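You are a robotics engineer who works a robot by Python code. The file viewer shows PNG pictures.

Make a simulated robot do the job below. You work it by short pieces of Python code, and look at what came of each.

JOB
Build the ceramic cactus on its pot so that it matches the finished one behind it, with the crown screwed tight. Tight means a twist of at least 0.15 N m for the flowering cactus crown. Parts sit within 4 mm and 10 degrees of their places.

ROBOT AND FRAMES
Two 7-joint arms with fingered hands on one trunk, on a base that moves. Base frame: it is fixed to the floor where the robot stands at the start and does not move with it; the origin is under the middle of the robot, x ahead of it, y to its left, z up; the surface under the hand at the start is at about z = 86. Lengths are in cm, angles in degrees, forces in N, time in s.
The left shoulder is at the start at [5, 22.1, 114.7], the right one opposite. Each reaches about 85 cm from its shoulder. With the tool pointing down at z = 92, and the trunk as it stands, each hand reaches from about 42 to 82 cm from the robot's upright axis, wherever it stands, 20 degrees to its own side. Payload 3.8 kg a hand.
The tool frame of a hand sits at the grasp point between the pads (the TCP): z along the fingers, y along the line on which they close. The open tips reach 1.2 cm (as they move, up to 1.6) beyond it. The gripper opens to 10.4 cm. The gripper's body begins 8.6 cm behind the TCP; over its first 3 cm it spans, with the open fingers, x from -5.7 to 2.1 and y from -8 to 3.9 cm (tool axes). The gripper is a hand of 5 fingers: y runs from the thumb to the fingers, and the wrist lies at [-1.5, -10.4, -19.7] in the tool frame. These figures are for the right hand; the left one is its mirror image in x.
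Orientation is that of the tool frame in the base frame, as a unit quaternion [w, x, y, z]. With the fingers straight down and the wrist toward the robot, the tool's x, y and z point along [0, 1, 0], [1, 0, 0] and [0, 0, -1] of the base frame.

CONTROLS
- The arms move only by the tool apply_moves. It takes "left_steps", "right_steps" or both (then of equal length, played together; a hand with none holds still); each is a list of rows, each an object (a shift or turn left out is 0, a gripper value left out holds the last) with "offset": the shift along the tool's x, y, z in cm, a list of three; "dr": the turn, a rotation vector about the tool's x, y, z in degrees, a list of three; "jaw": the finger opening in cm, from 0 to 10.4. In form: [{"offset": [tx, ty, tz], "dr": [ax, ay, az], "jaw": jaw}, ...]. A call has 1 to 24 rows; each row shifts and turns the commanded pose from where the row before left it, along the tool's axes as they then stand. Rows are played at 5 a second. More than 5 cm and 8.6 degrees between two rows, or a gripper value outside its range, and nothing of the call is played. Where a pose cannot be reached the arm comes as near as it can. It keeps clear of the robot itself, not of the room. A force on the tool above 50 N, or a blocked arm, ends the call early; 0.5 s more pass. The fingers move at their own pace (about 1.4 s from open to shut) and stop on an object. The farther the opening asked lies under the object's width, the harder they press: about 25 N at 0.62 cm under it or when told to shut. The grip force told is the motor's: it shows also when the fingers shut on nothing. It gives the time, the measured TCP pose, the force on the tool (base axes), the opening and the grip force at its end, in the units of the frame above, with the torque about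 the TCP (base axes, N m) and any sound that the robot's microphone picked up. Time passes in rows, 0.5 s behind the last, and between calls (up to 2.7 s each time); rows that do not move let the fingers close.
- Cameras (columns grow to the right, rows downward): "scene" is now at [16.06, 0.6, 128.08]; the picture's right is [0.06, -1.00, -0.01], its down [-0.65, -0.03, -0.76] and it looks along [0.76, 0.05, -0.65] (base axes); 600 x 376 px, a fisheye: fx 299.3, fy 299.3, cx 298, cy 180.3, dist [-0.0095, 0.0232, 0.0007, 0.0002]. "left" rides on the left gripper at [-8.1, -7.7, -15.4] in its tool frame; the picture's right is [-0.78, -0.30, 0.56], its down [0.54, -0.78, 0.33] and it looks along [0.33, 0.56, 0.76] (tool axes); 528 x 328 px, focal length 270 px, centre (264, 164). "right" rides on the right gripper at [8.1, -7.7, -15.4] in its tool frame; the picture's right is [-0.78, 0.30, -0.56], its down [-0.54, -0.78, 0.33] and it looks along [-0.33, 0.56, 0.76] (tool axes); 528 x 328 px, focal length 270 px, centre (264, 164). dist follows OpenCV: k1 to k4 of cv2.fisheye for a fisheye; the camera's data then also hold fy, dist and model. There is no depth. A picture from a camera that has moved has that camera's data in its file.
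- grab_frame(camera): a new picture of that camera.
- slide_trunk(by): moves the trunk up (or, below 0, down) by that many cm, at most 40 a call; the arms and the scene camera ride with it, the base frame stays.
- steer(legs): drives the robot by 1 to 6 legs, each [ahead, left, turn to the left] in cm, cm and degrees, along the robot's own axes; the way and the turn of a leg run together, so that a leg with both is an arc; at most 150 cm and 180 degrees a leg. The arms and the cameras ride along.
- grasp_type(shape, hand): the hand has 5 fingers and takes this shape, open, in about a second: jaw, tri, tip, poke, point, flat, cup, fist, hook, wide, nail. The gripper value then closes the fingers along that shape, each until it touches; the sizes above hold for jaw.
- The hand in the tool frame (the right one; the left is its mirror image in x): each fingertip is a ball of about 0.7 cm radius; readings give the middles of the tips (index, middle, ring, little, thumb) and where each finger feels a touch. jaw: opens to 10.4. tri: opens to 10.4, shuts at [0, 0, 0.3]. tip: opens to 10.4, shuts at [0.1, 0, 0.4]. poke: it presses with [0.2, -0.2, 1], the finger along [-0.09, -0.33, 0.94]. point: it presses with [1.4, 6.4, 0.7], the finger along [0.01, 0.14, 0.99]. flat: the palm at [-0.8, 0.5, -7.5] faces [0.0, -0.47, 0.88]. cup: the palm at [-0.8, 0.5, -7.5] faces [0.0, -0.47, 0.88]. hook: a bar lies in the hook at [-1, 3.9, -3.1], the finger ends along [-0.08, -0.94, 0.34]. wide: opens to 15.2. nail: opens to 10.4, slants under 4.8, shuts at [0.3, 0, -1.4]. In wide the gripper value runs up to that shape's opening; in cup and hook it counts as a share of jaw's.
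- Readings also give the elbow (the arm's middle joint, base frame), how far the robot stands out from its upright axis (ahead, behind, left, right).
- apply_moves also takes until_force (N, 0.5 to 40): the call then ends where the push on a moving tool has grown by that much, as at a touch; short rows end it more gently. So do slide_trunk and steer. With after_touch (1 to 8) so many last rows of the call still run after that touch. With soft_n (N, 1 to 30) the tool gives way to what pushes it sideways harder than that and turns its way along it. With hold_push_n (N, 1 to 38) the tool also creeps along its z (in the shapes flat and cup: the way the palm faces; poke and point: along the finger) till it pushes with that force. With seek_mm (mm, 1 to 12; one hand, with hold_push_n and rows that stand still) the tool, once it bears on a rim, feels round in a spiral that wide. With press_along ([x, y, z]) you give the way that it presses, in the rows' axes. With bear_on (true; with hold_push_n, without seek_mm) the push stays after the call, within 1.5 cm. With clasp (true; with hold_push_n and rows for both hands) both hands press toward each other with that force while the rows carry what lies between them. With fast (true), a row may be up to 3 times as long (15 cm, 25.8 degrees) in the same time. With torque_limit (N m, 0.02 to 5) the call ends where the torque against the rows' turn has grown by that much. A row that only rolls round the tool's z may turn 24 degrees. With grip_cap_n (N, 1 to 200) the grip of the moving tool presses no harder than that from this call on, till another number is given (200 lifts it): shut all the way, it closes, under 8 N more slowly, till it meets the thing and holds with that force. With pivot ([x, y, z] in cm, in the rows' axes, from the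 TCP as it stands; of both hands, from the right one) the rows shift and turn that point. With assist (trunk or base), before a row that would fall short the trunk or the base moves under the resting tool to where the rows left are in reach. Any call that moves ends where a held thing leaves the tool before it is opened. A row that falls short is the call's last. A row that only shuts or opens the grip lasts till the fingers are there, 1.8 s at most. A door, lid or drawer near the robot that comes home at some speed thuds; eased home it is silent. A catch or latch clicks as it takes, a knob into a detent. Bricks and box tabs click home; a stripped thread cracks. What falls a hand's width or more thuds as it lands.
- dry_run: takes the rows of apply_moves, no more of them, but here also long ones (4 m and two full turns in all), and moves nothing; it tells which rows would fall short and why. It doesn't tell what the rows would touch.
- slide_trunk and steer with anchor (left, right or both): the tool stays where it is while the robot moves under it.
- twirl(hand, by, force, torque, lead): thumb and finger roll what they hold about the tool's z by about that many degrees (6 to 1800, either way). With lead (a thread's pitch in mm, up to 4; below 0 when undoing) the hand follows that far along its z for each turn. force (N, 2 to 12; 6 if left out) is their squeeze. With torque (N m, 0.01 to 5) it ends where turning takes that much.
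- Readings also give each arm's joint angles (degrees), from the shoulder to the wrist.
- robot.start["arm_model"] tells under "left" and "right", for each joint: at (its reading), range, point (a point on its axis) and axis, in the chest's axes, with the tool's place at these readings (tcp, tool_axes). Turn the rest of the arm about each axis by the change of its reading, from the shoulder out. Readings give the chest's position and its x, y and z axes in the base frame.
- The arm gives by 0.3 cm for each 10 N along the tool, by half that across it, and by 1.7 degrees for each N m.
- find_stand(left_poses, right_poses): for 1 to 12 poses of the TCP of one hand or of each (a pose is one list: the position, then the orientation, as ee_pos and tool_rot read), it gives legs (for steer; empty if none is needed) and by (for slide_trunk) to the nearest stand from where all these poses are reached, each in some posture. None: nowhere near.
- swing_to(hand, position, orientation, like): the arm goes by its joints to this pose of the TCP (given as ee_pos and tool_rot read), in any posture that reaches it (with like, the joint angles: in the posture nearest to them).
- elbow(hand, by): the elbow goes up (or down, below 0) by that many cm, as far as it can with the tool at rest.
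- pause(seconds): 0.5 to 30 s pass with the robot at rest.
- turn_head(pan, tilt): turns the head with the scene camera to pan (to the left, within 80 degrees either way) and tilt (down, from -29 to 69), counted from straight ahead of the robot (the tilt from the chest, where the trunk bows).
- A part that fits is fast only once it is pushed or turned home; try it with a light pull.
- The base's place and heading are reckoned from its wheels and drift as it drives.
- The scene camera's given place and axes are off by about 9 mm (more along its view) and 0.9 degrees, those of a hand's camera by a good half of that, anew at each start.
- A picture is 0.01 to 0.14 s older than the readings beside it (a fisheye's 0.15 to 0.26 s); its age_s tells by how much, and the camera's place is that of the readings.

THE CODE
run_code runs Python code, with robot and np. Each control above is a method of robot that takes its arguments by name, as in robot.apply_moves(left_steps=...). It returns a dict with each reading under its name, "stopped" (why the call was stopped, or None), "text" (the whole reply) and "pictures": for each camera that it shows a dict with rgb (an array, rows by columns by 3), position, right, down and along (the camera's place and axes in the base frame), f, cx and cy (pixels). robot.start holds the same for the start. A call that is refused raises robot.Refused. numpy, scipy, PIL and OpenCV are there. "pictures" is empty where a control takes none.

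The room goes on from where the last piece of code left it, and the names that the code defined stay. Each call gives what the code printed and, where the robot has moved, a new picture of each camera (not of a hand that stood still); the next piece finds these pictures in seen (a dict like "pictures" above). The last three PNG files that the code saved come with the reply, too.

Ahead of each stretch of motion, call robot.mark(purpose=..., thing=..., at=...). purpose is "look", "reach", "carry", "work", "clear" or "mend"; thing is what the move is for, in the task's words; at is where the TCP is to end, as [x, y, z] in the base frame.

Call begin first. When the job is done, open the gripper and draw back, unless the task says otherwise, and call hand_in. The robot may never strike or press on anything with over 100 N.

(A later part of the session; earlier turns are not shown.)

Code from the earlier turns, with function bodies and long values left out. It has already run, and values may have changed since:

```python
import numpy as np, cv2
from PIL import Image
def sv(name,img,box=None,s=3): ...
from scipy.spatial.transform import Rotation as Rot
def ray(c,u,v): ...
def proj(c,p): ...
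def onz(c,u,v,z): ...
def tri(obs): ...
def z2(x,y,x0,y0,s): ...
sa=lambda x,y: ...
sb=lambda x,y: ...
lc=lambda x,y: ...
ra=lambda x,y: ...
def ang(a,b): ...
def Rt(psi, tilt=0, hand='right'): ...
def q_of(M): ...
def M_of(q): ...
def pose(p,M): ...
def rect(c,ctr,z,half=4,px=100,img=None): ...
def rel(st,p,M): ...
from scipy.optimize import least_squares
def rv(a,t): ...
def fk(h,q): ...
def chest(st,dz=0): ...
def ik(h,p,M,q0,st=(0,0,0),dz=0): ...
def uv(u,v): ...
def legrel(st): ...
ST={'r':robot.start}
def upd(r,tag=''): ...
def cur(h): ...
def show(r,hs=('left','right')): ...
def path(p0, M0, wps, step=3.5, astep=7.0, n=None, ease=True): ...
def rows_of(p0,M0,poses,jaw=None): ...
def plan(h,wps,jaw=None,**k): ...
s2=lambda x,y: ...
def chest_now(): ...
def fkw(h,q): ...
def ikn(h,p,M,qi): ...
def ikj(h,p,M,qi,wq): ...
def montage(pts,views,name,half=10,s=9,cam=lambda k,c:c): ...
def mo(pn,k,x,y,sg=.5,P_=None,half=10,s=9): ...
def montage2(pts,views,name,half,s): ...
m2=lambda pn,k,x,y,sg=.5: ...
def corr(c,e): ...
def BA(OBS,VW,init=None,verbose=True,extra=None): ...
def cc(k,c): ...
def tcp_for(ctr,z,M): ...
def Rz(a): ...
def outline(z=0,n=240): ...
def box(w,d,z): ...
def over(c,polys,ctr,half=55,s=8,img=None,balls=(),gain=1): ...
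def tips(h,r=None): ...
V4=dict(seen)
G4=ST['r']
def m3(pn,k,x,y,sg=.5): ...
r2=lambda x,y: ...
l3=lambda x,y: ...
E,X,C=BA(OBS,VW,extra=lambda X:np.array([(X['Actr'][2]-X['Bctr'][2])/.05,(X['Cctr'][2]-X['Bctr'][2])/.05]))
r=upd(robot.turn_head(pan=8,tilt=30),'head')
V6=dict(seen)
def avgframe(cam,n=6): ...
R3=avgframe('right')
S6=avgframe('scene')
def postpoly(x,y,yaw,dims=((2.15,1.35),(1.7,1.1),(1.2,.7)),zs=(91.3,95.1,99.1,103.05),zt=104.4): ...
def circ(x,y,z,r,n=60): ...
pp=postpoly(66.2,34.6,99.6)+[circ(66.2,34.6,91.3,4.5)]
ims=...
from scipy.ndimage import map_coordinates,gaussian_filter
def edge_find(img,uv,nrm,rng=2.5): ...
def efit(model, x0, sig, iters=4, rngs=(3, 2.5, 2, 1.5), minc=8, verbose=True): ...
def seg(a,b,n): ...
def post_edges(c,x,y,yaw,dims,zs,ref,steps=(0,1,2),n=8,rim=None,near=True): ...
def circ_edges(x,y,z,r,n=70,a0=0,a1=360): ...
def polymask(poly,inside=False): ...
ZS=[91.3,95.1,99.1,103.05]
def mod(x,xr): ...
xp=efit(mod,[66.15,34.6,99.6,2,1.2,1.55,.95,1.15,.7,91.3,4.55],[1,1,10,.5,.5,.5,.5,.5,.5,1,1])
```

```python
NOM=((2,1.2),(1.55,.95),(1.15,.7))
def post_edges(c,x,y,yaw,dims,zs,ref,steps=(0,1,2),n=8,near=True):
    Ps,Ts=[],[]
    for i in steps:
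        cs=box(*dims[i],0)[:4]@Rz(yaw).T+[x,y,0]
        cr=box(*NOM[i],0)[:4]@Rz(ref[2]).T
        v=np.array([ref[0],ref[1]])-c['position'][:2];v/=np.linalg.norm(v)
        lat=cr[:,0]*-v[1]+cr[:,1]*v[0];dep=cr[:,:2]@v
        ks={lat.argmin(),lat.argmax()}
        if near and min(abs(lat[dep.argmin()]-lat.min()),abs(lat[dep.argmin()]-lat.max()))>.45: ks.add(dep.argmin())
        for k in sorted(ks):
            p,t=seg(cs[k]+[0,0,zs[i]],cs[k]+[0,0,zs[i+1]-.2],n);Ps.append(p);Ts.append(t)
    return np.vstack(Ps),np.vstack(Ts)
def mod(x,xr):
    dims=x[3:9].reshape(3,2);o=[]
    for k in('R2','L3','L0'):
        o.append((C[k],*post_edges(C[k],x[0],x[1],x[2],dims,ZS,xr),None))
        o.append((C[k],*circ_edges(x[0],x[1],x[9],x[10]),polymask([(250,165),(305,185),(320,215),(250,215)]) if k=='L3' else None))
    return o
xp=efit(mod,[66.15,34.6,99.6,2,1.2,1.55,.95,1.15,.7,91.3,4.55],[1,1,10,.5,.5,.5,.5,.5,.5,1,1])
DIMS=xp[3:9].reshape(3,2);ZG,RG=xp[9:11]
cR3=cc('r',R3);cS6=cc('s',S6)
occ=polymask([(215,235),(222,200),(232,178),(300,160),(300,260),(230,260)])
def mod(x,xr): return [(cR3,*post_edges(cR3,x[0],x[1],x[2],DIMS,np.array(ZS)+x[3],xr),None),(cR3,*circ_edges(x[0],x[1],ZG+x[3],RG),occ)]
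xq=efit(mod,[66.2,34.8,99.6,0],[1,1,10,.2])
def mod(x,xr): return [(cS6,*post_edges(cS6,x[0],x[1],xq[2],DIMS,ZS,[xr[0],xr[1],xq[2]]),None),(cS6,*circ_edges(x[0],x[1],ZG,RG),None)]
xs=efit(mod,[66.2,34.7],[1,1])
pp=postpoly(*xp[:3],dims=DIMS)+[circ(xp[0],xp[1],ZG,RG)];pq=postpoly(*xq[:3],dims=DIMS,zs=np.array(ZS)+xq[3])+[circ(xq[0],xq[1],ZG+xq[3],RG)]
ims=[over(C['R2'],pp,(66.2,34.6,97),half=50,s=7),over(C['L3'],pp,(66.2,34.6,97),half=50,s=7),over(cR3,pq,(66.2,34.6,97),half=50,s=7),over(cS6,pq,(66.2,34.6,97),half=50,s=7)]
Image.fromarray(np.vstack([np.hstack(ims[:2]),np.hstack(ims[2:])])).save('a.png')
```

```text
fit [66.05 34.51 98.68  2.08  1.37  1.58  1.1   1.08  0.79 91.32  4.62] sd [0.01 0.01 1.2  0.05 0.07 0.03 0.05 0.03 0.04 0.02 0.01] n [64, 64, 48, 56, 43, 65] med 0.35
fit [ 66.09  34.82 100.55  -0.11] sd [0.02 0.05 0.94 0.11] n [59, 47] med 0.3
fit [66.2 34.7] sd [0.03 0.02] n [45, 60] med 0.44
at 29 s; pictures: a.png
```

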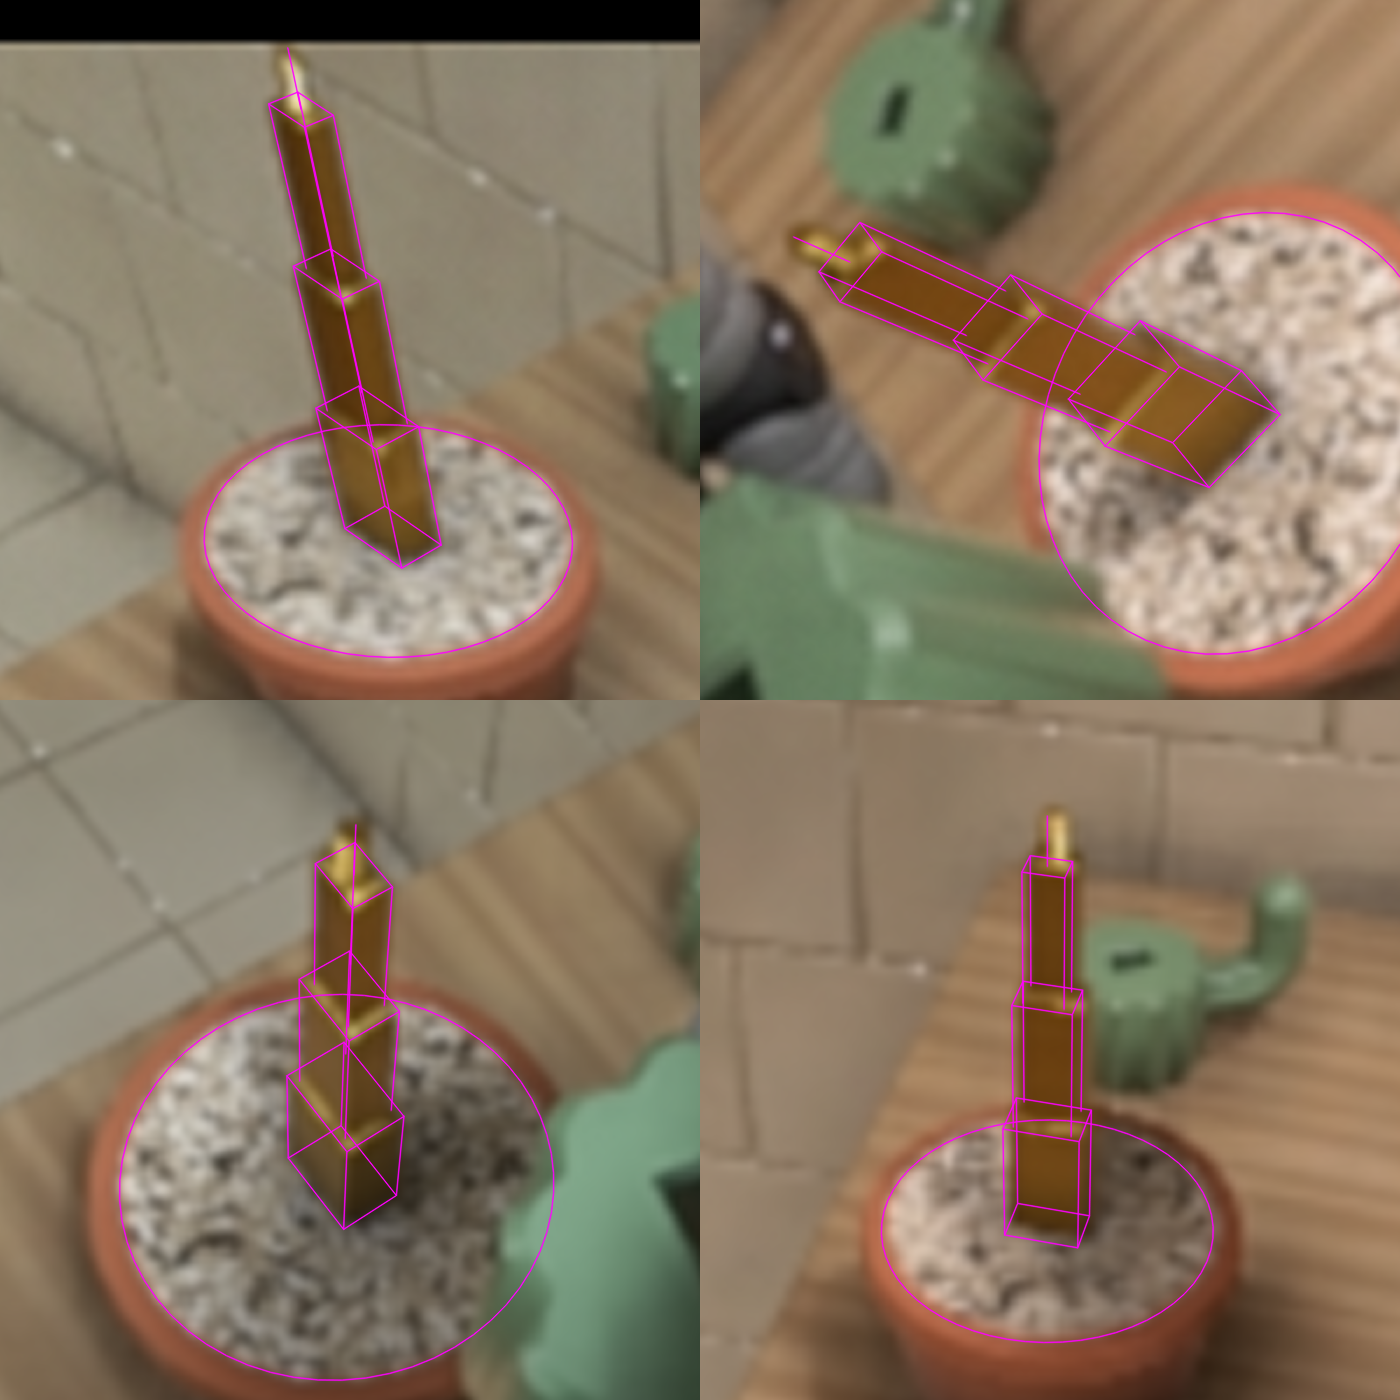

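```python
def lobe(sh,n=144,z=0):
    t=(np.arange(n)+.5)*2*np.pi/n
    f=lambda t:(sh[0]+sh[1]*np.cos(12*t)+sh[2]*np.cos(24*t))[:,None]*np.stack([np.cos(t),np.sin(t),0*t],1)
    p=f(t);d=f(t+1e-4)-p;return p+[0,0,z],d/np.linalg.norm(d,axis=1)[:,None]
def slot_edges(w,d,z=0,n=8):
    b=box(w,d,z);o=[seg(b[i],b[i+1],n) for i in range(4)];return np.vstack([a for a,_ in o]),np.vstack([t for _,t in o])
def thumbmask(c,g=6):
    # usable where something green lies beside the edge and nothing dark-grey
    im=c['rgb'].astype(float);gr=(im[...,1]-np.maximum(im[...,0],im[...,2]))/(im.sum(-1)/3+10)
    near=cv2.dilate((gr>.04).astype(np.uint8),np.ones((3,3),np.uint8))
    return lambda uv:near[np.clip(uv[:,1].round().astype(int),0,im.shape[0]-1),np.clip(uv[:,0].round().astype(int),0,im.shape[1]-1)].astype(float)
def place(pt,p,M): return pt[0]@M.T+p,pt[1]@M.T
def mod(x,xr):
    o=[]
    for k in('R0','L1'):
        for e in (lobe(x[3:6]),slot_edges(x[6],x[7])): o.append((C[k],*place(e,[x[0],x[1],89.69],Rz(x[2])),None))
    return o
xb=efit(mod,[50.59,-.85,96,2.42,.1,-.02,1.9,1.3],[.5,.5,5,.3,.1,.05,.3,.3])
SH=xb[3:6]
THR=polymask([(268,250),(278,222),(290,204),(310,186),(335,176),(400,176),(400,300),(225,300),(225,243)])
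THL=polymask([(528-u,v) for u,v in [(268,250),(278,222),(290,204),(310,186),(335,176),(400,176),(400,300),(225,300),(225,243)]])
def segfit(c,p0,M0,slot,sig,mk,arc=None,fitslot=True,**k):
    def mod(x,xr):
        M=Rot.from_rotvec(np.radians(x[3:6])).as_matrix()@M0;p=p0+x[:3]
        return [(c,*place(lobe(SH),p,M),mk),(c,*place(slot_edges(slot[0]+x[6],slot[1]+x[6]),p,M),mk)]
    x=efit(mod,np.zeros(7),list(sig)+[.1],minc=4,**k)
    return p0+x[:3],Rot.from_rotvec(np.radians(x[3:6])).as_matrix()@M0
def segpoly(p,M,slot,h=3.9):
    l=lobe(SH,288)[0];l=np.vstack([l,l[:1]])
    return [l@M.T+p,box(*slot,0)@M.T+p,((l+[0,0,-h])@M.T+p,(255,255,0))]
SA,SB,SC=(2.4,1.62),(1.9,1.35),(1.4,1.05)
def tp(r,h): return np.array(r[h+'_ee_pos'],float),M_of(r[h+'_tool_rot'])
c4R,c4L=cc('r',V4['right']),cc('l',V4['left'])
pA,QA=segfit(c4R,np.array([60.7,-33.5,89.69]),Rz(25),SA,[.5,.5,.01,.01,.01,5],THR)
pB,QB=segfit(c4L,np.array([50.35,-.9,89.69]),Rz(96),SB,[.5,.5,.01,.01,.01,5],THL)
def inhand(p,Q,r,h): t,M=tp(r,h);return M.T@(p-t),M.T@Q
def outhand(ih,r,h): t,M=tp(r,h);return t+M@ih[0],M@ih[1]
IA=inhand(pA,QA,G4,'right');IB=inhand(pB,QB,G4,'left');print(IA[0],IB[0])
ims=[over(c4R,segpoly(pA,QA,SA),pA-[0,0,1],half=58,s=6),over(c4L,segpoly(pB,QB,SB),pB-[0,0,1.5],half=58,s=6,gain=1.5)]
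L4=avgframe('left');cL4=cc('l',L4)
p,Q=outhand(IA,ST['r'],'right');pA2,QA2=segfit(cR3,p,Q,SA,[.1,.1,.1,2,2,2],THR)
ims.append(over(cR3,segpoly(p,Q,SA),p-[0,0,1],half=58,s=6,gain=1.3))
p,Q=outhand(IB,ST['r'],'left');pB2,QB2=segfit(cL4,p,Q,SB,[.1,.1,.1,2,2,2],THL)
ims.append(over(cL4,segpoly(p,Q,SB),p-[0,0,1.5],half=58,s=6,gain=1.3))
Image.fromarray(np.vstack([np.hstack(ims[:2]),np.hstack(ims[2:])])).save('a.png')
```

```text
fit [ 5.058e+01 -8.400e-01  9.598e+01  2.420e+00  1.000e-01 -1.000e-02
  1.910e+00  1.310e+00] sd [0.   0.   0.23 0.   0.   0.   0.02 0.02] n [144, 32, 144, 32] med 0.41
fit [ 0.13 -0.04  0.   -0.   -0.    1.22 -0.25] sd [0.01 0.01 0.01 0.01 0.01 0.28 0.02] n [100, 17] med 0.34
fit [-0.    0.2  -0.   -0.    0.   -2.43 -0.02] sd [0.01 0.01 0.01 0.01 0.01 0.44 0.03] n [58, 13] med 0.24
[ 0.5710815   0.02501978 -1.26069679] [ 0.40685543 -0.12823481 -1.05750804]
fit [ 0.04 -0.11 -0.07  0.27  1.72 -0.67  0.12] sd [0.02 0.03 0.07 0.58 0.67 0.32 0.02] n [95, 26] med 0.38
fit [ 0.1   0.14 -0.18 -6.95 -5.58 -0.49 -0.19] sd [0.07 0.13 0.17 0.76 1.03 0.61 0.02] n [49, 22] med 0.45
at 29 s; pictures: a.png
```

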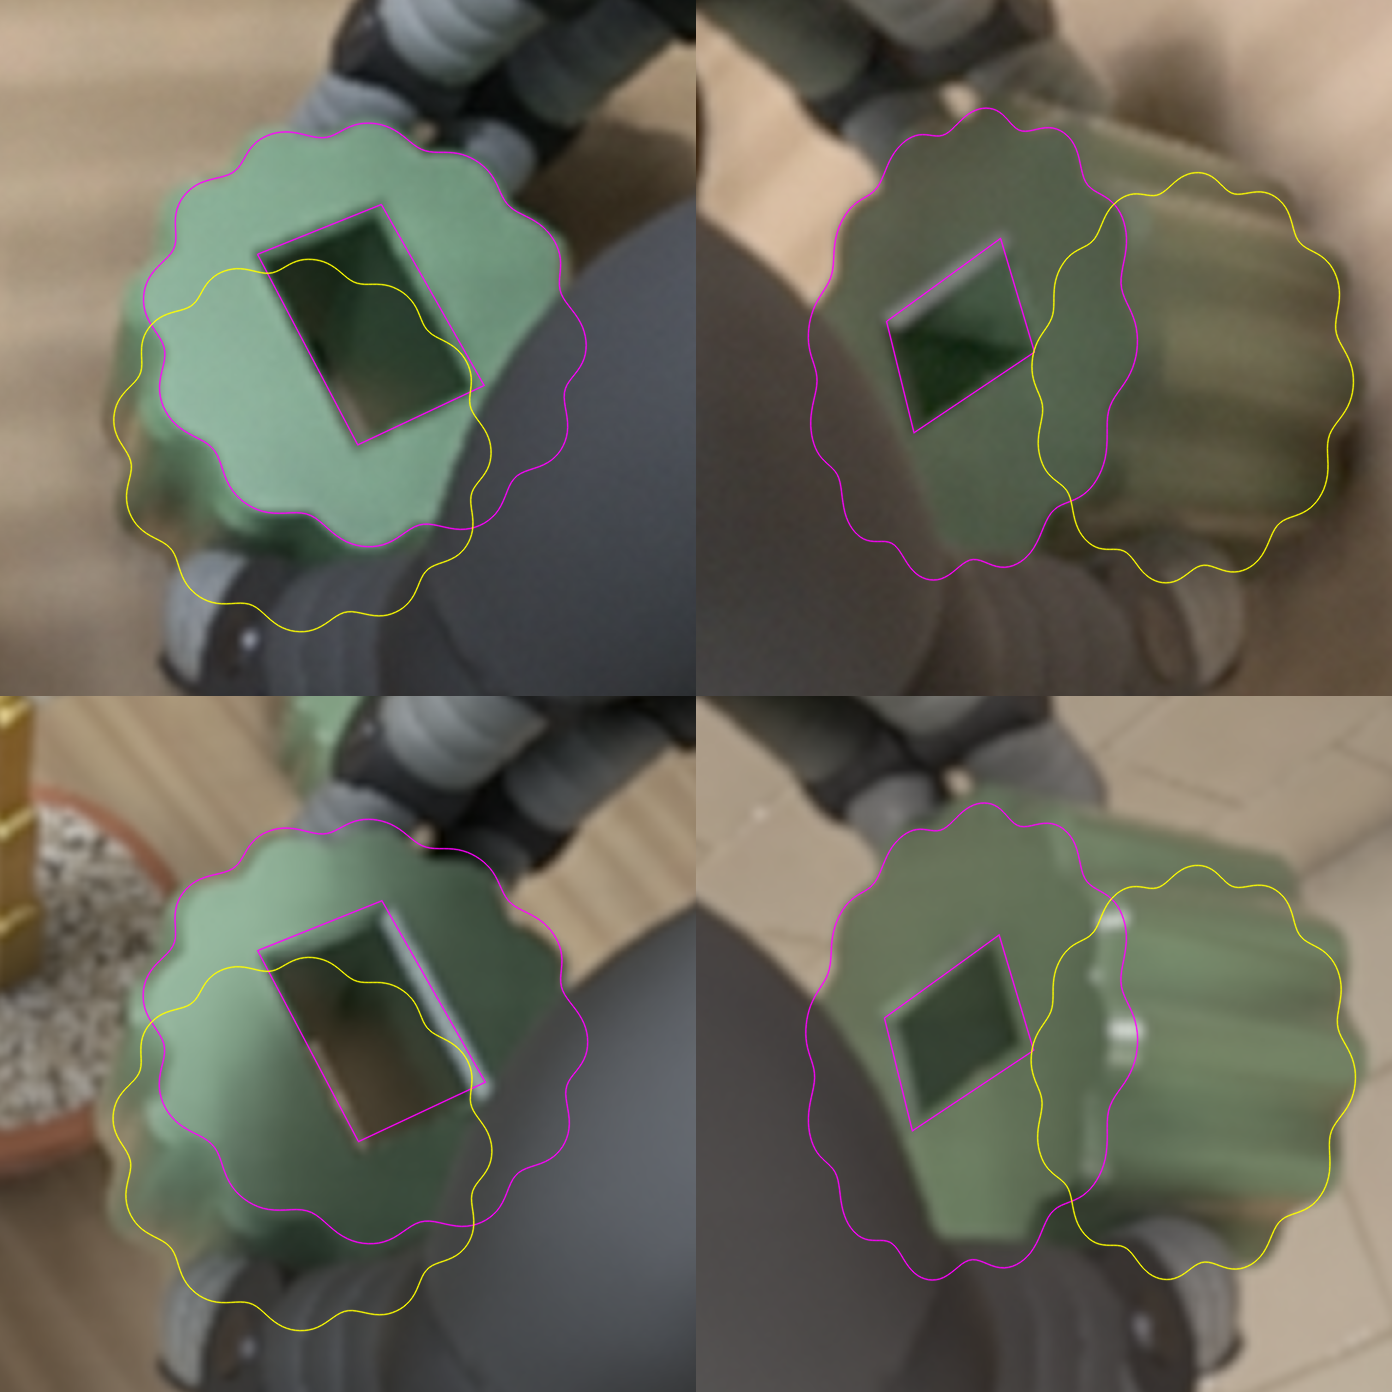

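```python
p,Q=outhand(IA,ST['r'],'right');IA2=inhand(p+[.04,-.09,-.03],Rz(-.5)@Q,ST['r'],'right')
HS=4.0
def tool_for(ih,p,Q): M=Q@ih[1].T;return np.array(p,float)-M@ih[0],M
POST=np.array([66.1,34.86]);PY=99.8
pt,Mt=tool_for(IA2,[*POST,105.4+HS],Rz(PY));print(pt,np.degrees(np.arctan2(Mt[1,1],Mt[0,1])))
rr=plan('right',[(pt+[0,-2,1.5],Mt),(pt,Mt)],step=2.5)
pe,_=tool_for(IA2,[*POST,91.2+HS],Rz(PY))
full=rr+rows_of(pt,Mt,[(pe,Mt)])
d=robot.dry_run(right_steps=full);print(len(rr),d['text'])
if 'every row is in reach' in d['text']:
    robot.mark(purpose='carry',thing='plain bottom segment onto the post',at=[float(x) for x in pe])
    r=upd(robot.apply_moves(right_steps=rr),'overA');show(r,('right',))
```

```text
[ 66.05619519  34.89348641 108.04565722] 53.92562839026403
6 every row is in reach
right fingertips at the last pose, as now bent (base frame): [[66.9, 37.4, 93.7], [68.2, 36.5, 93.1], [69.8, 31.7, 98.8], [70.7, 30.8, 98.8], [64.0, 32.1, 93.5]]
t 30.2 stopped None base [12.59, 11.07, 16.6] chest [13.53, 11.6, 115.44]
  right {'ee_pos': [66.14, 34.85, 107.97], 'tool_rot': [-0.188, 0.303, 0.932, 0.059], 'force': [0.3, -0.4, -1.6], 'torque': [0.02, -0.04, -0.01], 'width': 4.09, 'grasp_force': 17.6, 'shape': 'tri', 'fingertips': [[0.78, 2.43, 0.38], [-0.93, 2.65, 0.44], [-2.48, -0.46, -6.47], [-3.68, -0.52, -7.01], [-0.06, -3.44, 0.31]], 'touch': [[0.73, 2.04, 0.25], [-0.85, 2.23, 0.36], None, None, [-0.07, -2.88, 0.35]], 'joint angles': [93.4, 17.0, -63.5, 71.7, -93.5, 71.0, -158.2], 'elbow': [52.9, -6.01, 113.77]}
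  ["right joints allow a turn about the tool's z of: [90.0, -10.0]", 'stops so far: 1']
at 30 s; pictures: scene, right
```

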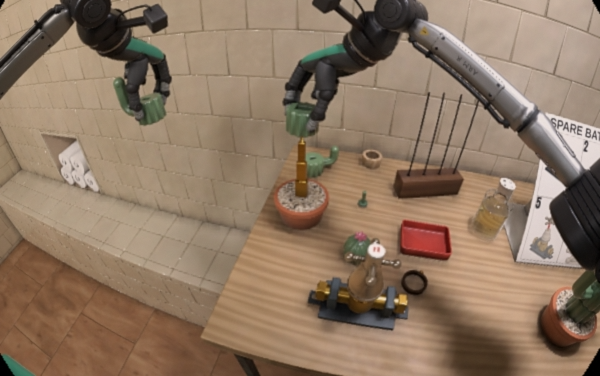

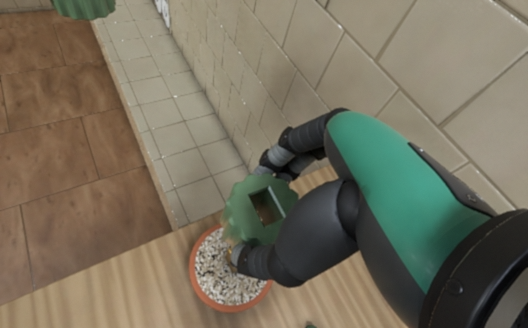

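```python
R4=avgframe('right');S7=avgframe('scene');G7=ST['r']
cR4=cc('r',R4);cS7=cc('s',S7)
occ4=polymask([(218,235),(222,180),(330,180),(330,290),(270,283),(235,277),(226,255)])
def mod(x,xr): return [(cR3,*post_edges(cR3,x[0],x[1],x[2],DIMS,np.array(ZS)+x[3],xr),None),(cR3,*circ_edges(x[0],x[1],ZG+x[3],RG),occ),(cR4,*circ_edges(x[0],x[1],ZG+x[3],RG),occ4)]
xq=efit(mod,[66.1,34.85,99.8,0],[1,1,10,.3])
def mod(x,xr): return [(cR4,*circ_edges(x[0],x[1],ZG,RG),occ4)]
efit(mod,[66.1,34.85],[1,1])
def mod(x,xr): return [(cS7,*post_edges(cS7,x[0],x[1],PY,DIMS,ZS,[xr[0],xr[1],PY]),None),(cS7,*circ_edges(x[0],x[1],ZG,RG),None)]
xs=efit(mod,[66.2,34.7],[1,1])
p,Q=outhand(IA2,G7,'right');print(p,Rot.from_matrix(Q).as_euler('zyx',degrees=True))
pq=postpoly(*xq[:3],dims=DIMS,zs=np.array(ZS)+xq[3])+[circ(xq[0],xq[1],ZG+xq[3],RG)]
ims=[over(cR4,pq+segpoly(p,Q,SA,HS),(66.2,34.6,102),half=80,s=5,gain=1.3),over(cS7,pq+segpoly(p,Q,SA,HS),(66.2,34.6,104),half=40,s=10,gain=1.3)]
Image.fromarray(np.hstack(ims)).save('a.png')
Image.fromarray(over(cS7,[],(66.2,34.6,105),half=35,s=14,gain=1.3)).save('b.png')
```

```text
fit [ 66.1   34.83 100.38  -0.13] sd [0.01 0.02 0.91 0.06] n [59, 48, 38] med 0.4
fit [66.15 34.81] sd [0.02 0.01] n [37] med 0.34
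fit [66.18 34.61] sd [0.03 0.02] n [48, 66] med 0.55
[ 66.18440709  34.81821465 109.32436415] [ 9.99005728e+01  2.29961142e-02 -6.87084523e-02]
at 30 s; pictures: a.png, b.png
```

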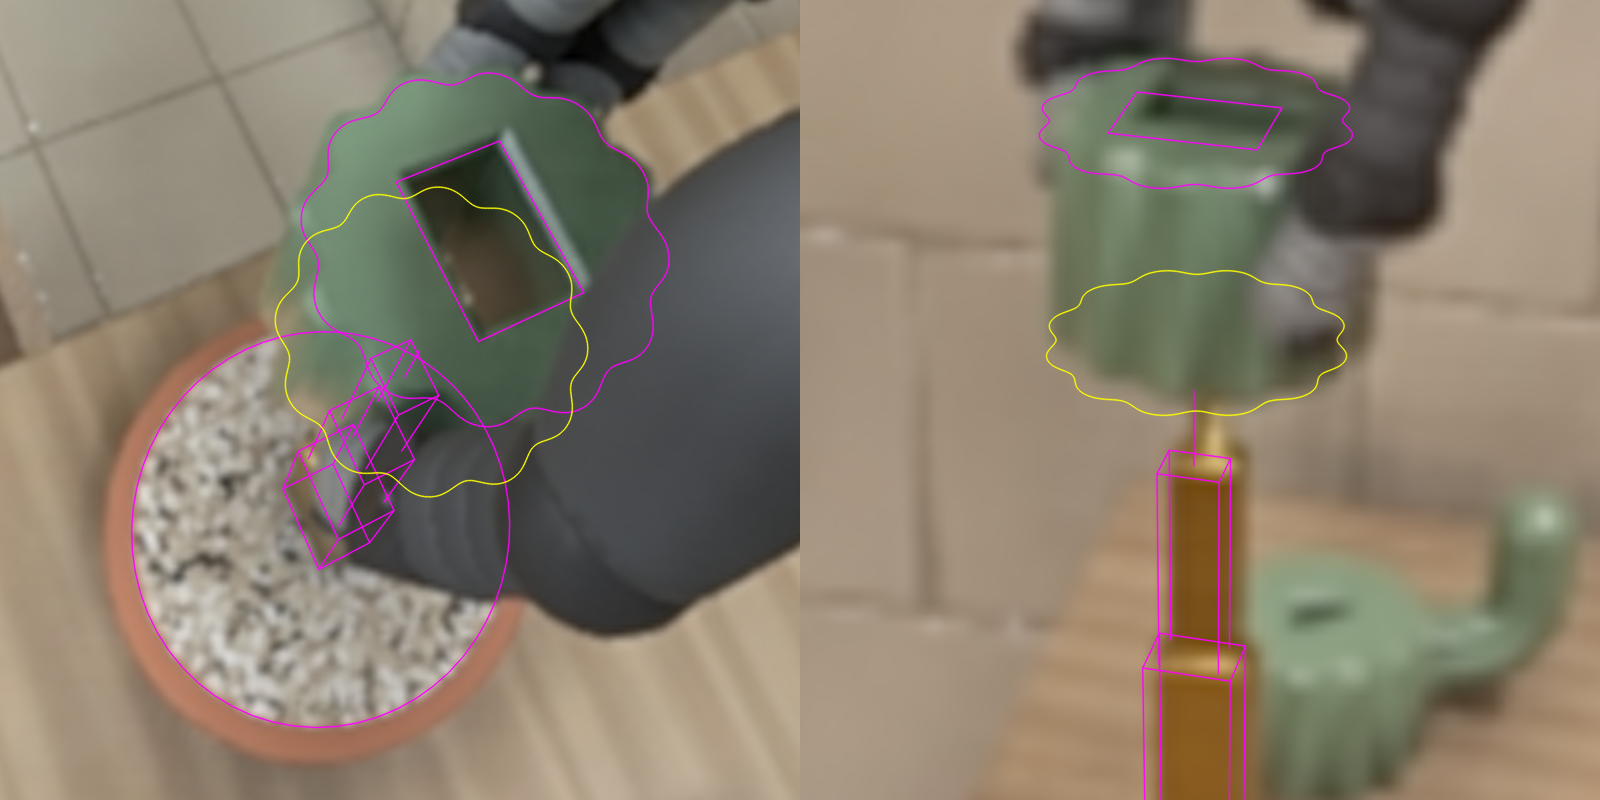

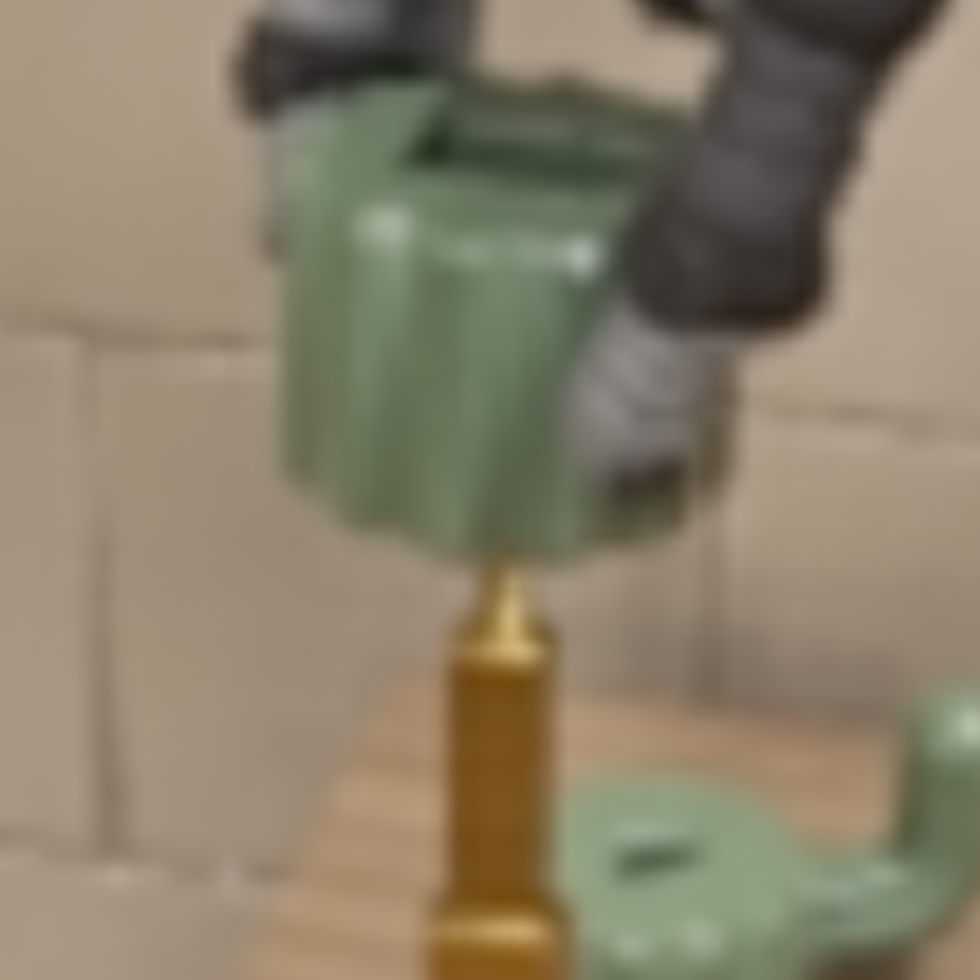

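```python
def shift_rows(h,d,n,rot=None,jaw=None):
    p,M=cur(h);M1=M if rot is None else rot@M
    return rows_of(p,M,path(p,M,[(p+np.array(d,float),M1)],n=n,ease=False),jaw)
r=upd(robot.apply_moves(right_steps=shift_rows('right',[-.04,0,-9.2],10),until_force=5),'lowerA1');show(r,('right',))
R5=avgframe('right');cR5=cc('r',R5)
p,Q=outhand(IA2,r,'right');print(p,Rot.from_matrix(Q).as_euler('zyx',degrees=True))
ims=[over(cR5,pq+segpoly(p,Q,SA,HS),p,half=65,s=6,gain=1.3),over(cR5,[],p,half=65,s=6,gain=1.3)]
Image.fromarray(np.hstack(ims)).save('a.png')
```

```text
t 34.3 stopped None base [12.59, 11.07, 16.6] chest [13.53, 11.61, 115.44]
  right {'ee_pos': [66.19, 34.86, 98.75], 'tool_rot': [-0.187, 0.304, 0.932, 0.059], 'force': [-1.0, 0.1, -2.0], 'torque': [-0.01, -0.02, 0.0], 'width': 4.08, 'grasp_force': 18.1, 'shape': 'tri', 'fingertips': [[0.78, 2.43, 0.38], [-0.93, 2.65, 0.44], [-2.48, -0.46, -6.47], [-3.68, -0.52, -7.01], [0.11, -3.39, 0.25]], 'touch': [[0.71, 2.11, 0.23], [-0.77, 2.17, 0.33], None, None, [-0.04, -2.84, 0.29]], 'joint angles': [84.5, 19.9, -67.2, 76.0, -97.4, 62.8, -159.4], 'elbow': [52.38, -7.85, 109.61]}
  ["right joints allow a turn about the tool's z of: [100.0, 0.0]", 'stops so far: 1']
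[ 66.23197899  34.82945986 100.10447023] [ 9.97867723e+01 -7.69127531e-02 -1.25061748e-01]
at 34 s; pictures: scene, right, a.png
```

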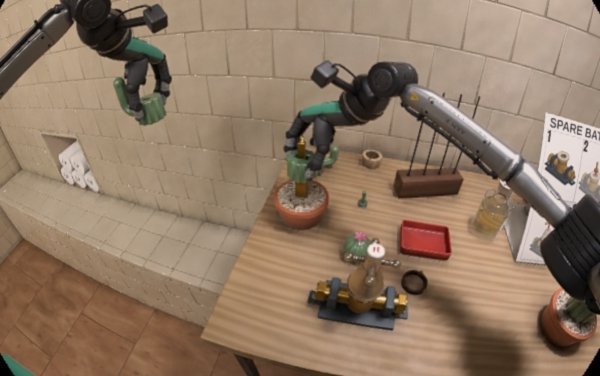

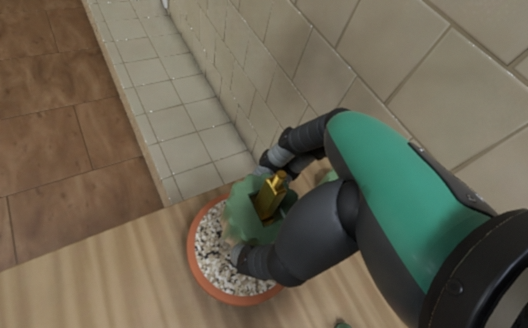

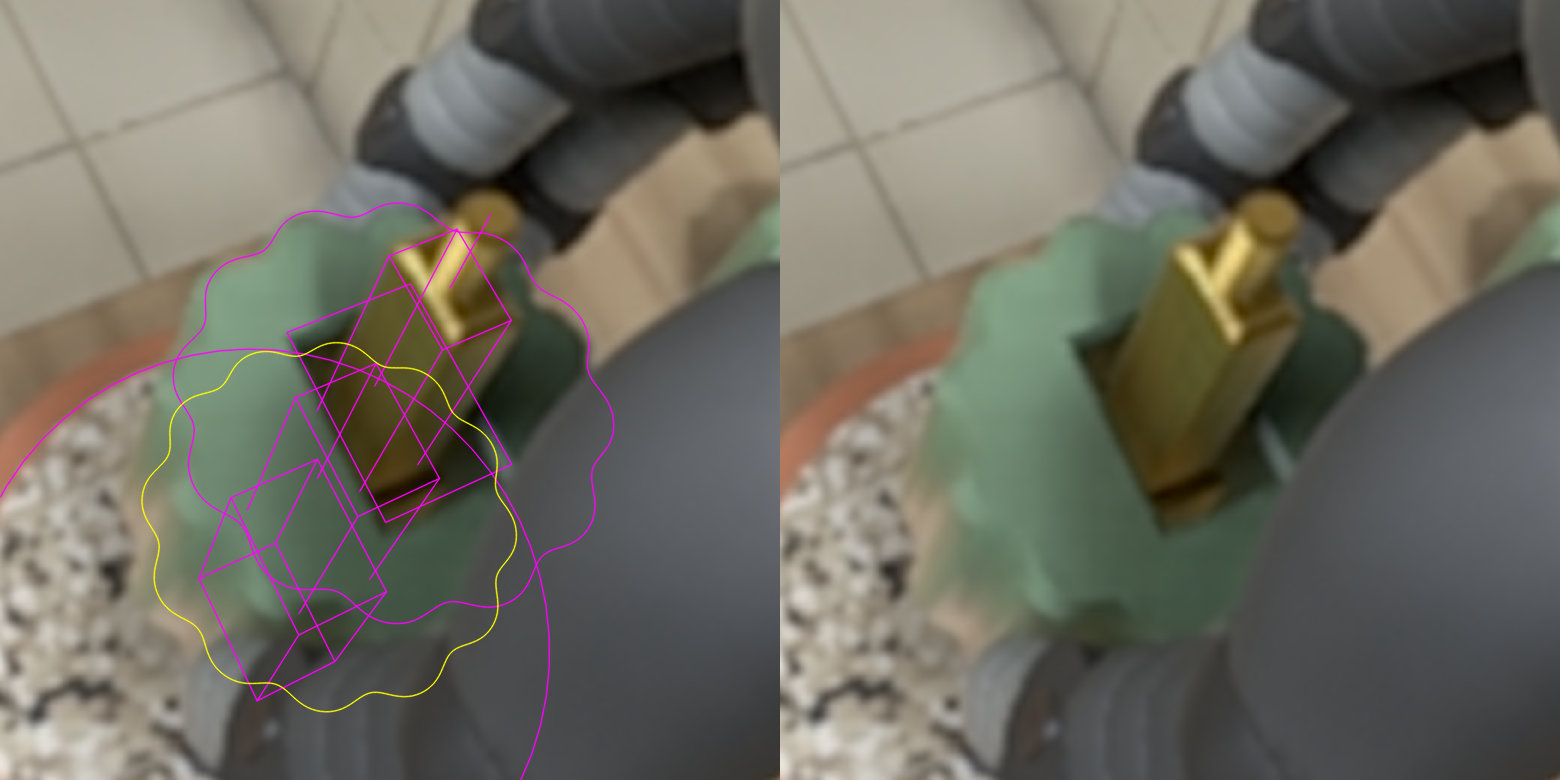

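```python
PM=polymask([(248,200),(262,172),(285,165),(292,185),(275,215),(262,222)])
mk=lambda uv:THR(uv)*PM(uv)
pa,Qa=segfit(cR5,p,Q,SA,[.15,.15,.1,1,1,2],mk);print(pa)
def topface(x,y,z,yaw,d): return place(slot_edges(d[0],d[1],0,6),[x,y,z],Rz(yaw))
vis=polymask([(240,195),(250,190),(262,215),(290,200),(300,150),(240,150)],inside=True)
occ5=polymask([(216,260),(216,190),(250,160),(340,160),(340,300),(280,290),(235,277)])
def mod(x,xr): return [(cR5,*post_edges(cR5,x[0],x[1],x[2],DIMS,[0,0,101,103.05+x[3]],xr,steps=(2,),n=12),None),(cR5,*topface(x[0],x[1],103.05+x[3],x[2],DIMS[2]),None),(cR5,*circ_edges(x[0],x[1],ZG+x[3],RG),occ5),
   (cR3,*post_edges(cR3,x[0],x[1],x[2],DIMS,np.array(ZS)+x[3],xr),None),(cR3,*circ_edges(x[0],x[1],ZG+x[3],RG),occ)]
xq2=efit(mod,[66.12,34.83,100,0],[1,1,5,.2],minc=4)
xq3=efit(lambda x,xr:mod(x,xr)[:3],[66.12,34.83,100,0],[1,1,5,.2],minc=4)
pq=postpoly(*xq3[:3],dims=DIMS,zs=np.array(ZS)+xq3[3])+[circ(xq3[0],xq3[1],ZG+xq3[3],RG)]
Image.fromarray(over(cR5,pq+segpoly(pa,Qa,SA,HS)[:2],p,half=65,s=10,gain=1.3)).save('a.png')
print(robot.grab_frame(camera='right')['text'])
```

```text
fit [-0.36 -0.43  1.01 -5.43  7.28  1.28 -0.02] sd [0.03 0.04 0.11 0.82 0.73 0.53 0.04] n [55, 10] med 0.64
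[ 65.86728057  34.39903767 101.11248457]
fit [66.09 34.74 99.4   0.12] sd [0.01 0.01 0.86 0.04] n [24, 21, 31, 63, 45] med 0.82
fit [6.615e+01 3.472e+01 9.935e+01 8.000e-02] sd [0.01 0.01 1.98 0.03] n [18, 20, 31] med 0.43
taken
at 34 s; pictures: a.png
```

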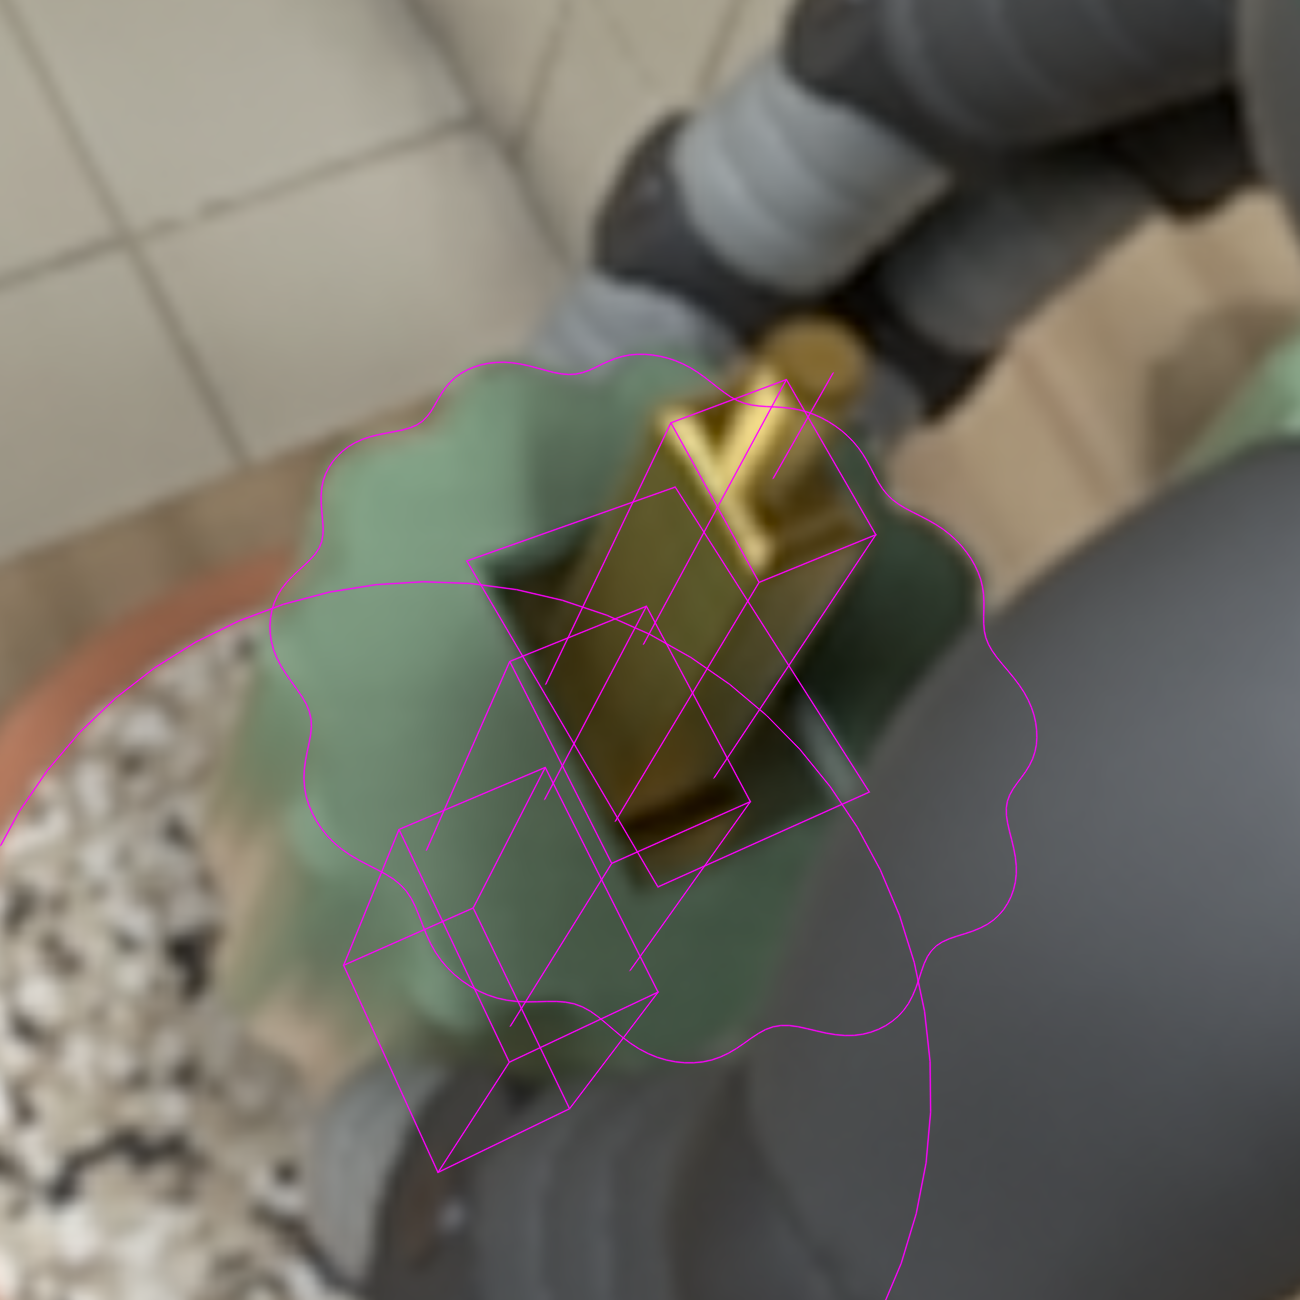

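```python
r=upd(robot.apply_moves(right_steps=shift_rows('right',[-.05,0,-5.3],10),until_force=6),'lowerA2');show(r,('right',))
p,Q=outhand(IA2,r,'right');print(p,Rot.from_matrix(Q).as_euler('zyx',degrees=True))
```

```text
t 36.8 stopped None base [12.59, 11.07, 16.6] chest [13.59, 11.53, 115.43]
  right {'ee_pos': [65.99, 34.83, 93.85], 'tool_rot': [-0.186, 0.304, 0.932, 0.06], 'force': [0.5, 1.3, 3.9], 'torque': [-0.01, -0.08, 0.01], 'width': 4.08, 'grasp_force': 18.1, 'shape': 'tri', 'fingertips': [[0.78, 2.43, 0.38], [-0.82, 2.61, 0.38], [-2.48, -0.46, -6.47], [-3.68, -0.52, -7.01], [0.05, -3.44, 0.29]], 'touch': [[0.72, 2.12, 0.31], [-0.79, 2.19, 0.38], None, None, [-0.03, -2.81, 0.32]], 'joint angles': [80.2, 20.1, -69.1, 75.5, -99.3, 58.1, -161.2], 'elbow': [51.87, -7.99, 107.39]}
  ["right joints allow a turn about the tool's z of: [100.0, 0.0]", 'stops so far: 1']
[66.02861307 34.79773768 95.20453045] [ 9.97583444e+01 -2.18594207e-01 -5.31256256e-02]
at 37 s; pictures: scene, right
```

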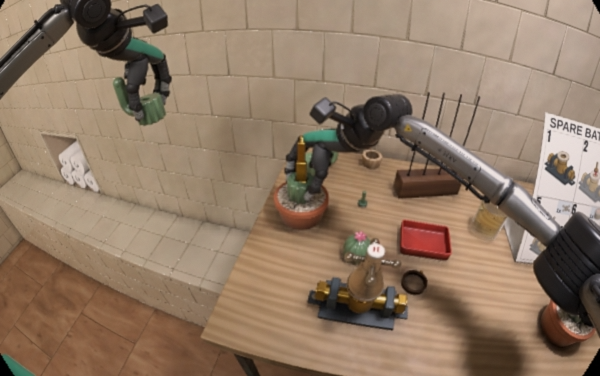

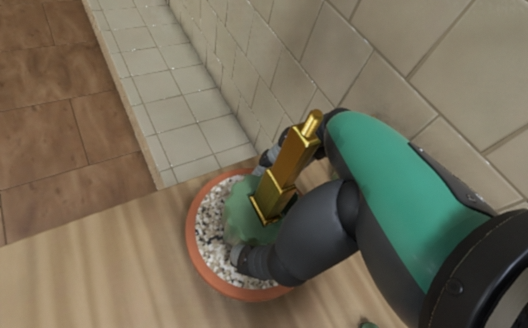

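```python
V8=dict(seen);R6=avgframe('right');cR6=cc('r',R6);G8=ST['r']
pq=postpoly(66.1,34.78,99.6,dims=DIMS)
Image.fromarray(np.hstack([over(cR6,pq+segpoly(p,Q,SA,HS)[:2],p+[0,0,3],half=80,s=5,gain=1.3),over(cR6,[],p+[0,0,3],half=80,s=5,gain=1.3)])).save('a.png')
# tap handle balls
balls={'back':[('R2',*r2(283,1048)),('L0',*lc(925,368))],'right':[('R2',*r2(272,1272)),('L0',*lc(1142,327))]}
for k,o in balls.items(): print(k,tri([(C[a],u,v) for a,u,v in o]))
print('left',onz(C['L0'],*lc(920,522)[1:],97),'front',onz(C['L0'],*lc(1148,497)[1:],97))
def dome(x,y,z0,prof): return [circ(x,y,z0+h,rr) for h,rr in prof]
cx_,cy_=X['crown'][:2]
prof=[(0,2.5),(1,2.5),(2,2.4),(3,2.05),(4,1.3)]
ims=[over(C['R2'],dome(cx_,cy_,85.75,prof),(cx_,cy_,88),half=25,s=14),over(C['L3'],dome(cx_,cy_,85.75,prof),(cx_,cy_,88),half=35,s=10),
 over(C['L0'],dome(cx_,cy_,85.75,prof),(cx_,cy_,88),half=25,s=14),over(cR3,dome(cx_+.05,cy_+.3,85.75,prof),(cx_,cy_,88),half=35,s=10)]
Image.fromarray(np.vstack([np.hstack(ims[:2]),np.hstack(ims[2:])])).save('b.png')
mx_,my_=X['mfl'][:2]
ims=[over(C['S0'],dome(mx_,my_,103.1,prof),(mx_,my_,104),half=35,s=10),over(C['R1'],dome(mx_,my_,103.1,prof),(mx_,my_-1,104),half=175,s=2)]
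Image.fromarray(np.hstack(ims)).save('c.png')
```

```text
Traceback (most recent call last):
  File "code34", line 7, in <module>
    for k,o in balls.items(): print(k,tri([(C[a],u,v) for a,u,v in o]))
                                                          ^^^^^
ValueError: too many values to unpack (expected 3)
at 37 s; pictures: a.png
```

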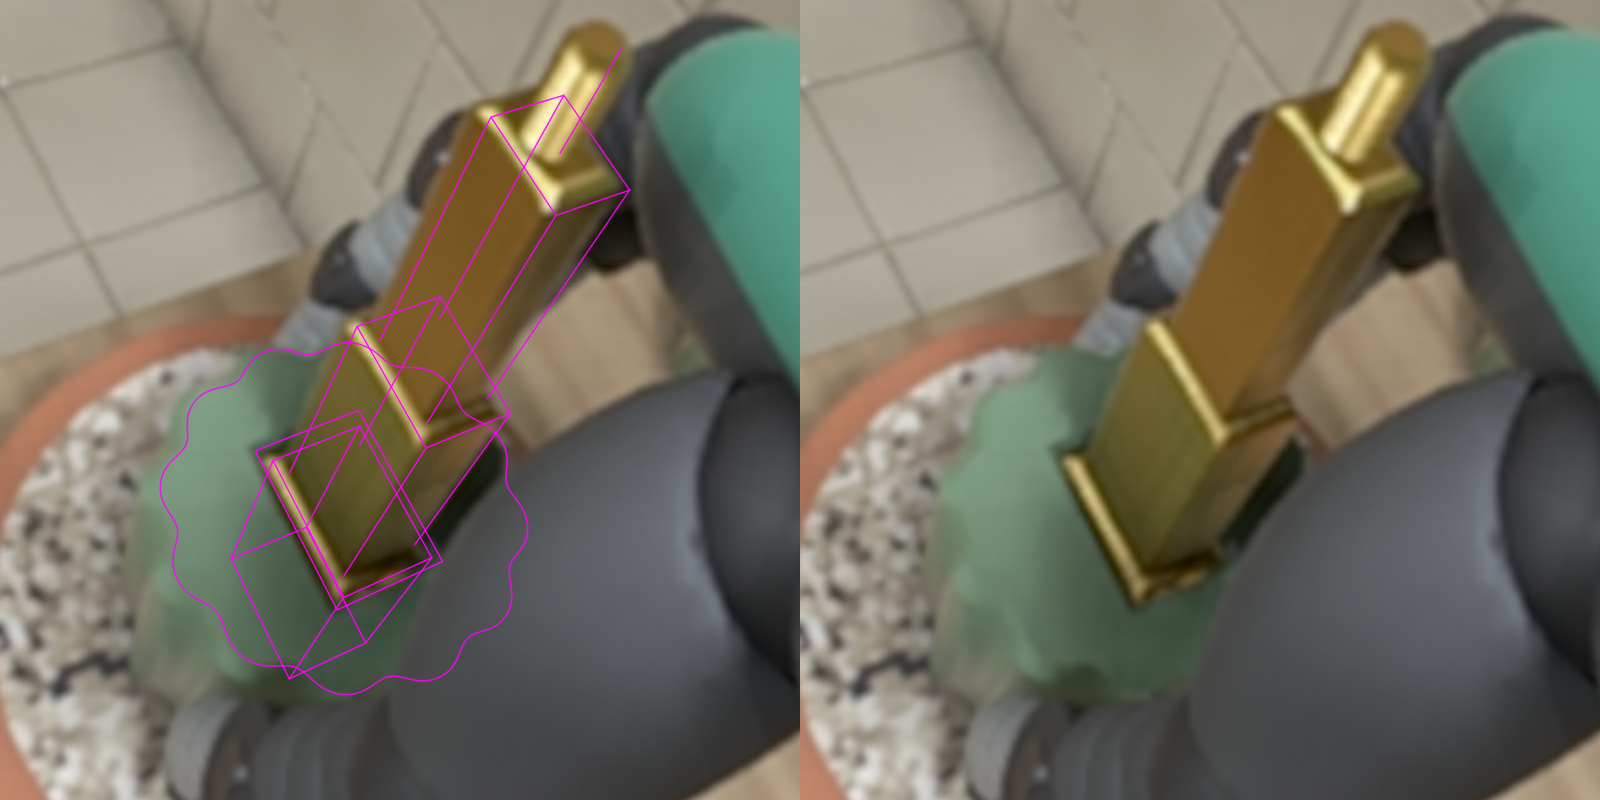

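```python
balls={'back':[('R2',*r2(283,1048)),('L0',*lc(925,368)[1:])],'right':[('R2',*r2(272,1272)),('L0',*lc(1142,327)[1:])]}
for k,o in balls.items(): print(k,tri([(C[a],u,v) for a,u,v in o]))
print('left',onz(C['L0'],*lc(920,522)[1:],97),'front',onz(C['L0'],*lc(1148,497)[1:],97))
def dome(x,y,z0,prof): return [circ(x,y,z0+h,rr) for h,rr in prof]
cx_,cy_=X['crown'][:2]
prof=[(0,2.5),(1,2.5),(2,2.4),(3,2.05),(4,1.3)]
ims=[over(C['R2'],dome(cx_,cy_,85.75,prof),(cx_,cy_,88),half=25,s=14),over(C['L3'],dome(cx_,cy_,85.75,prof),(cx_,cy_,88),half=35,s=10),
 over(C['L0'],dome(cx_,cy_,85.75,prof),(cx_,cy_,88),half=25,s=14),over(cR3,dome(cx_+.05,cy_+.3,85.75,prof),(cx_,cy_,88),half=35,s=10)]
Image.fromarray(np.vstack([np.hstack(ims[:2]),np.hstack(ims[2:])])).save('b.png')
mx_,my_=X['mfl'][:2]
ims=[over(C['S0'],dome(mx_,my_,103.1,prof),(mx_,my_,104),half=35,s=10),over(C['R1'],dome(mx_,my_,103.1,prof),(mx_,my_-3,103),half=175,s=2)]
Image.fromarray(np.hstack(ims)).save('c.png')
```

```text
back (array([54.06, 18.06, 98.72]), [array([-0.,  0.]), array([-0.1, -0. ])])
right (array([51.57, 14.47, 98.75]), [array([ 0.1, -0.3]), array([0.3, 0.2])])
left [51.46801571 20.0820347  97.        ] front [48.79062154 16.32544148 97.        ]
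at 37 s; pictures: b.png, c.png
```

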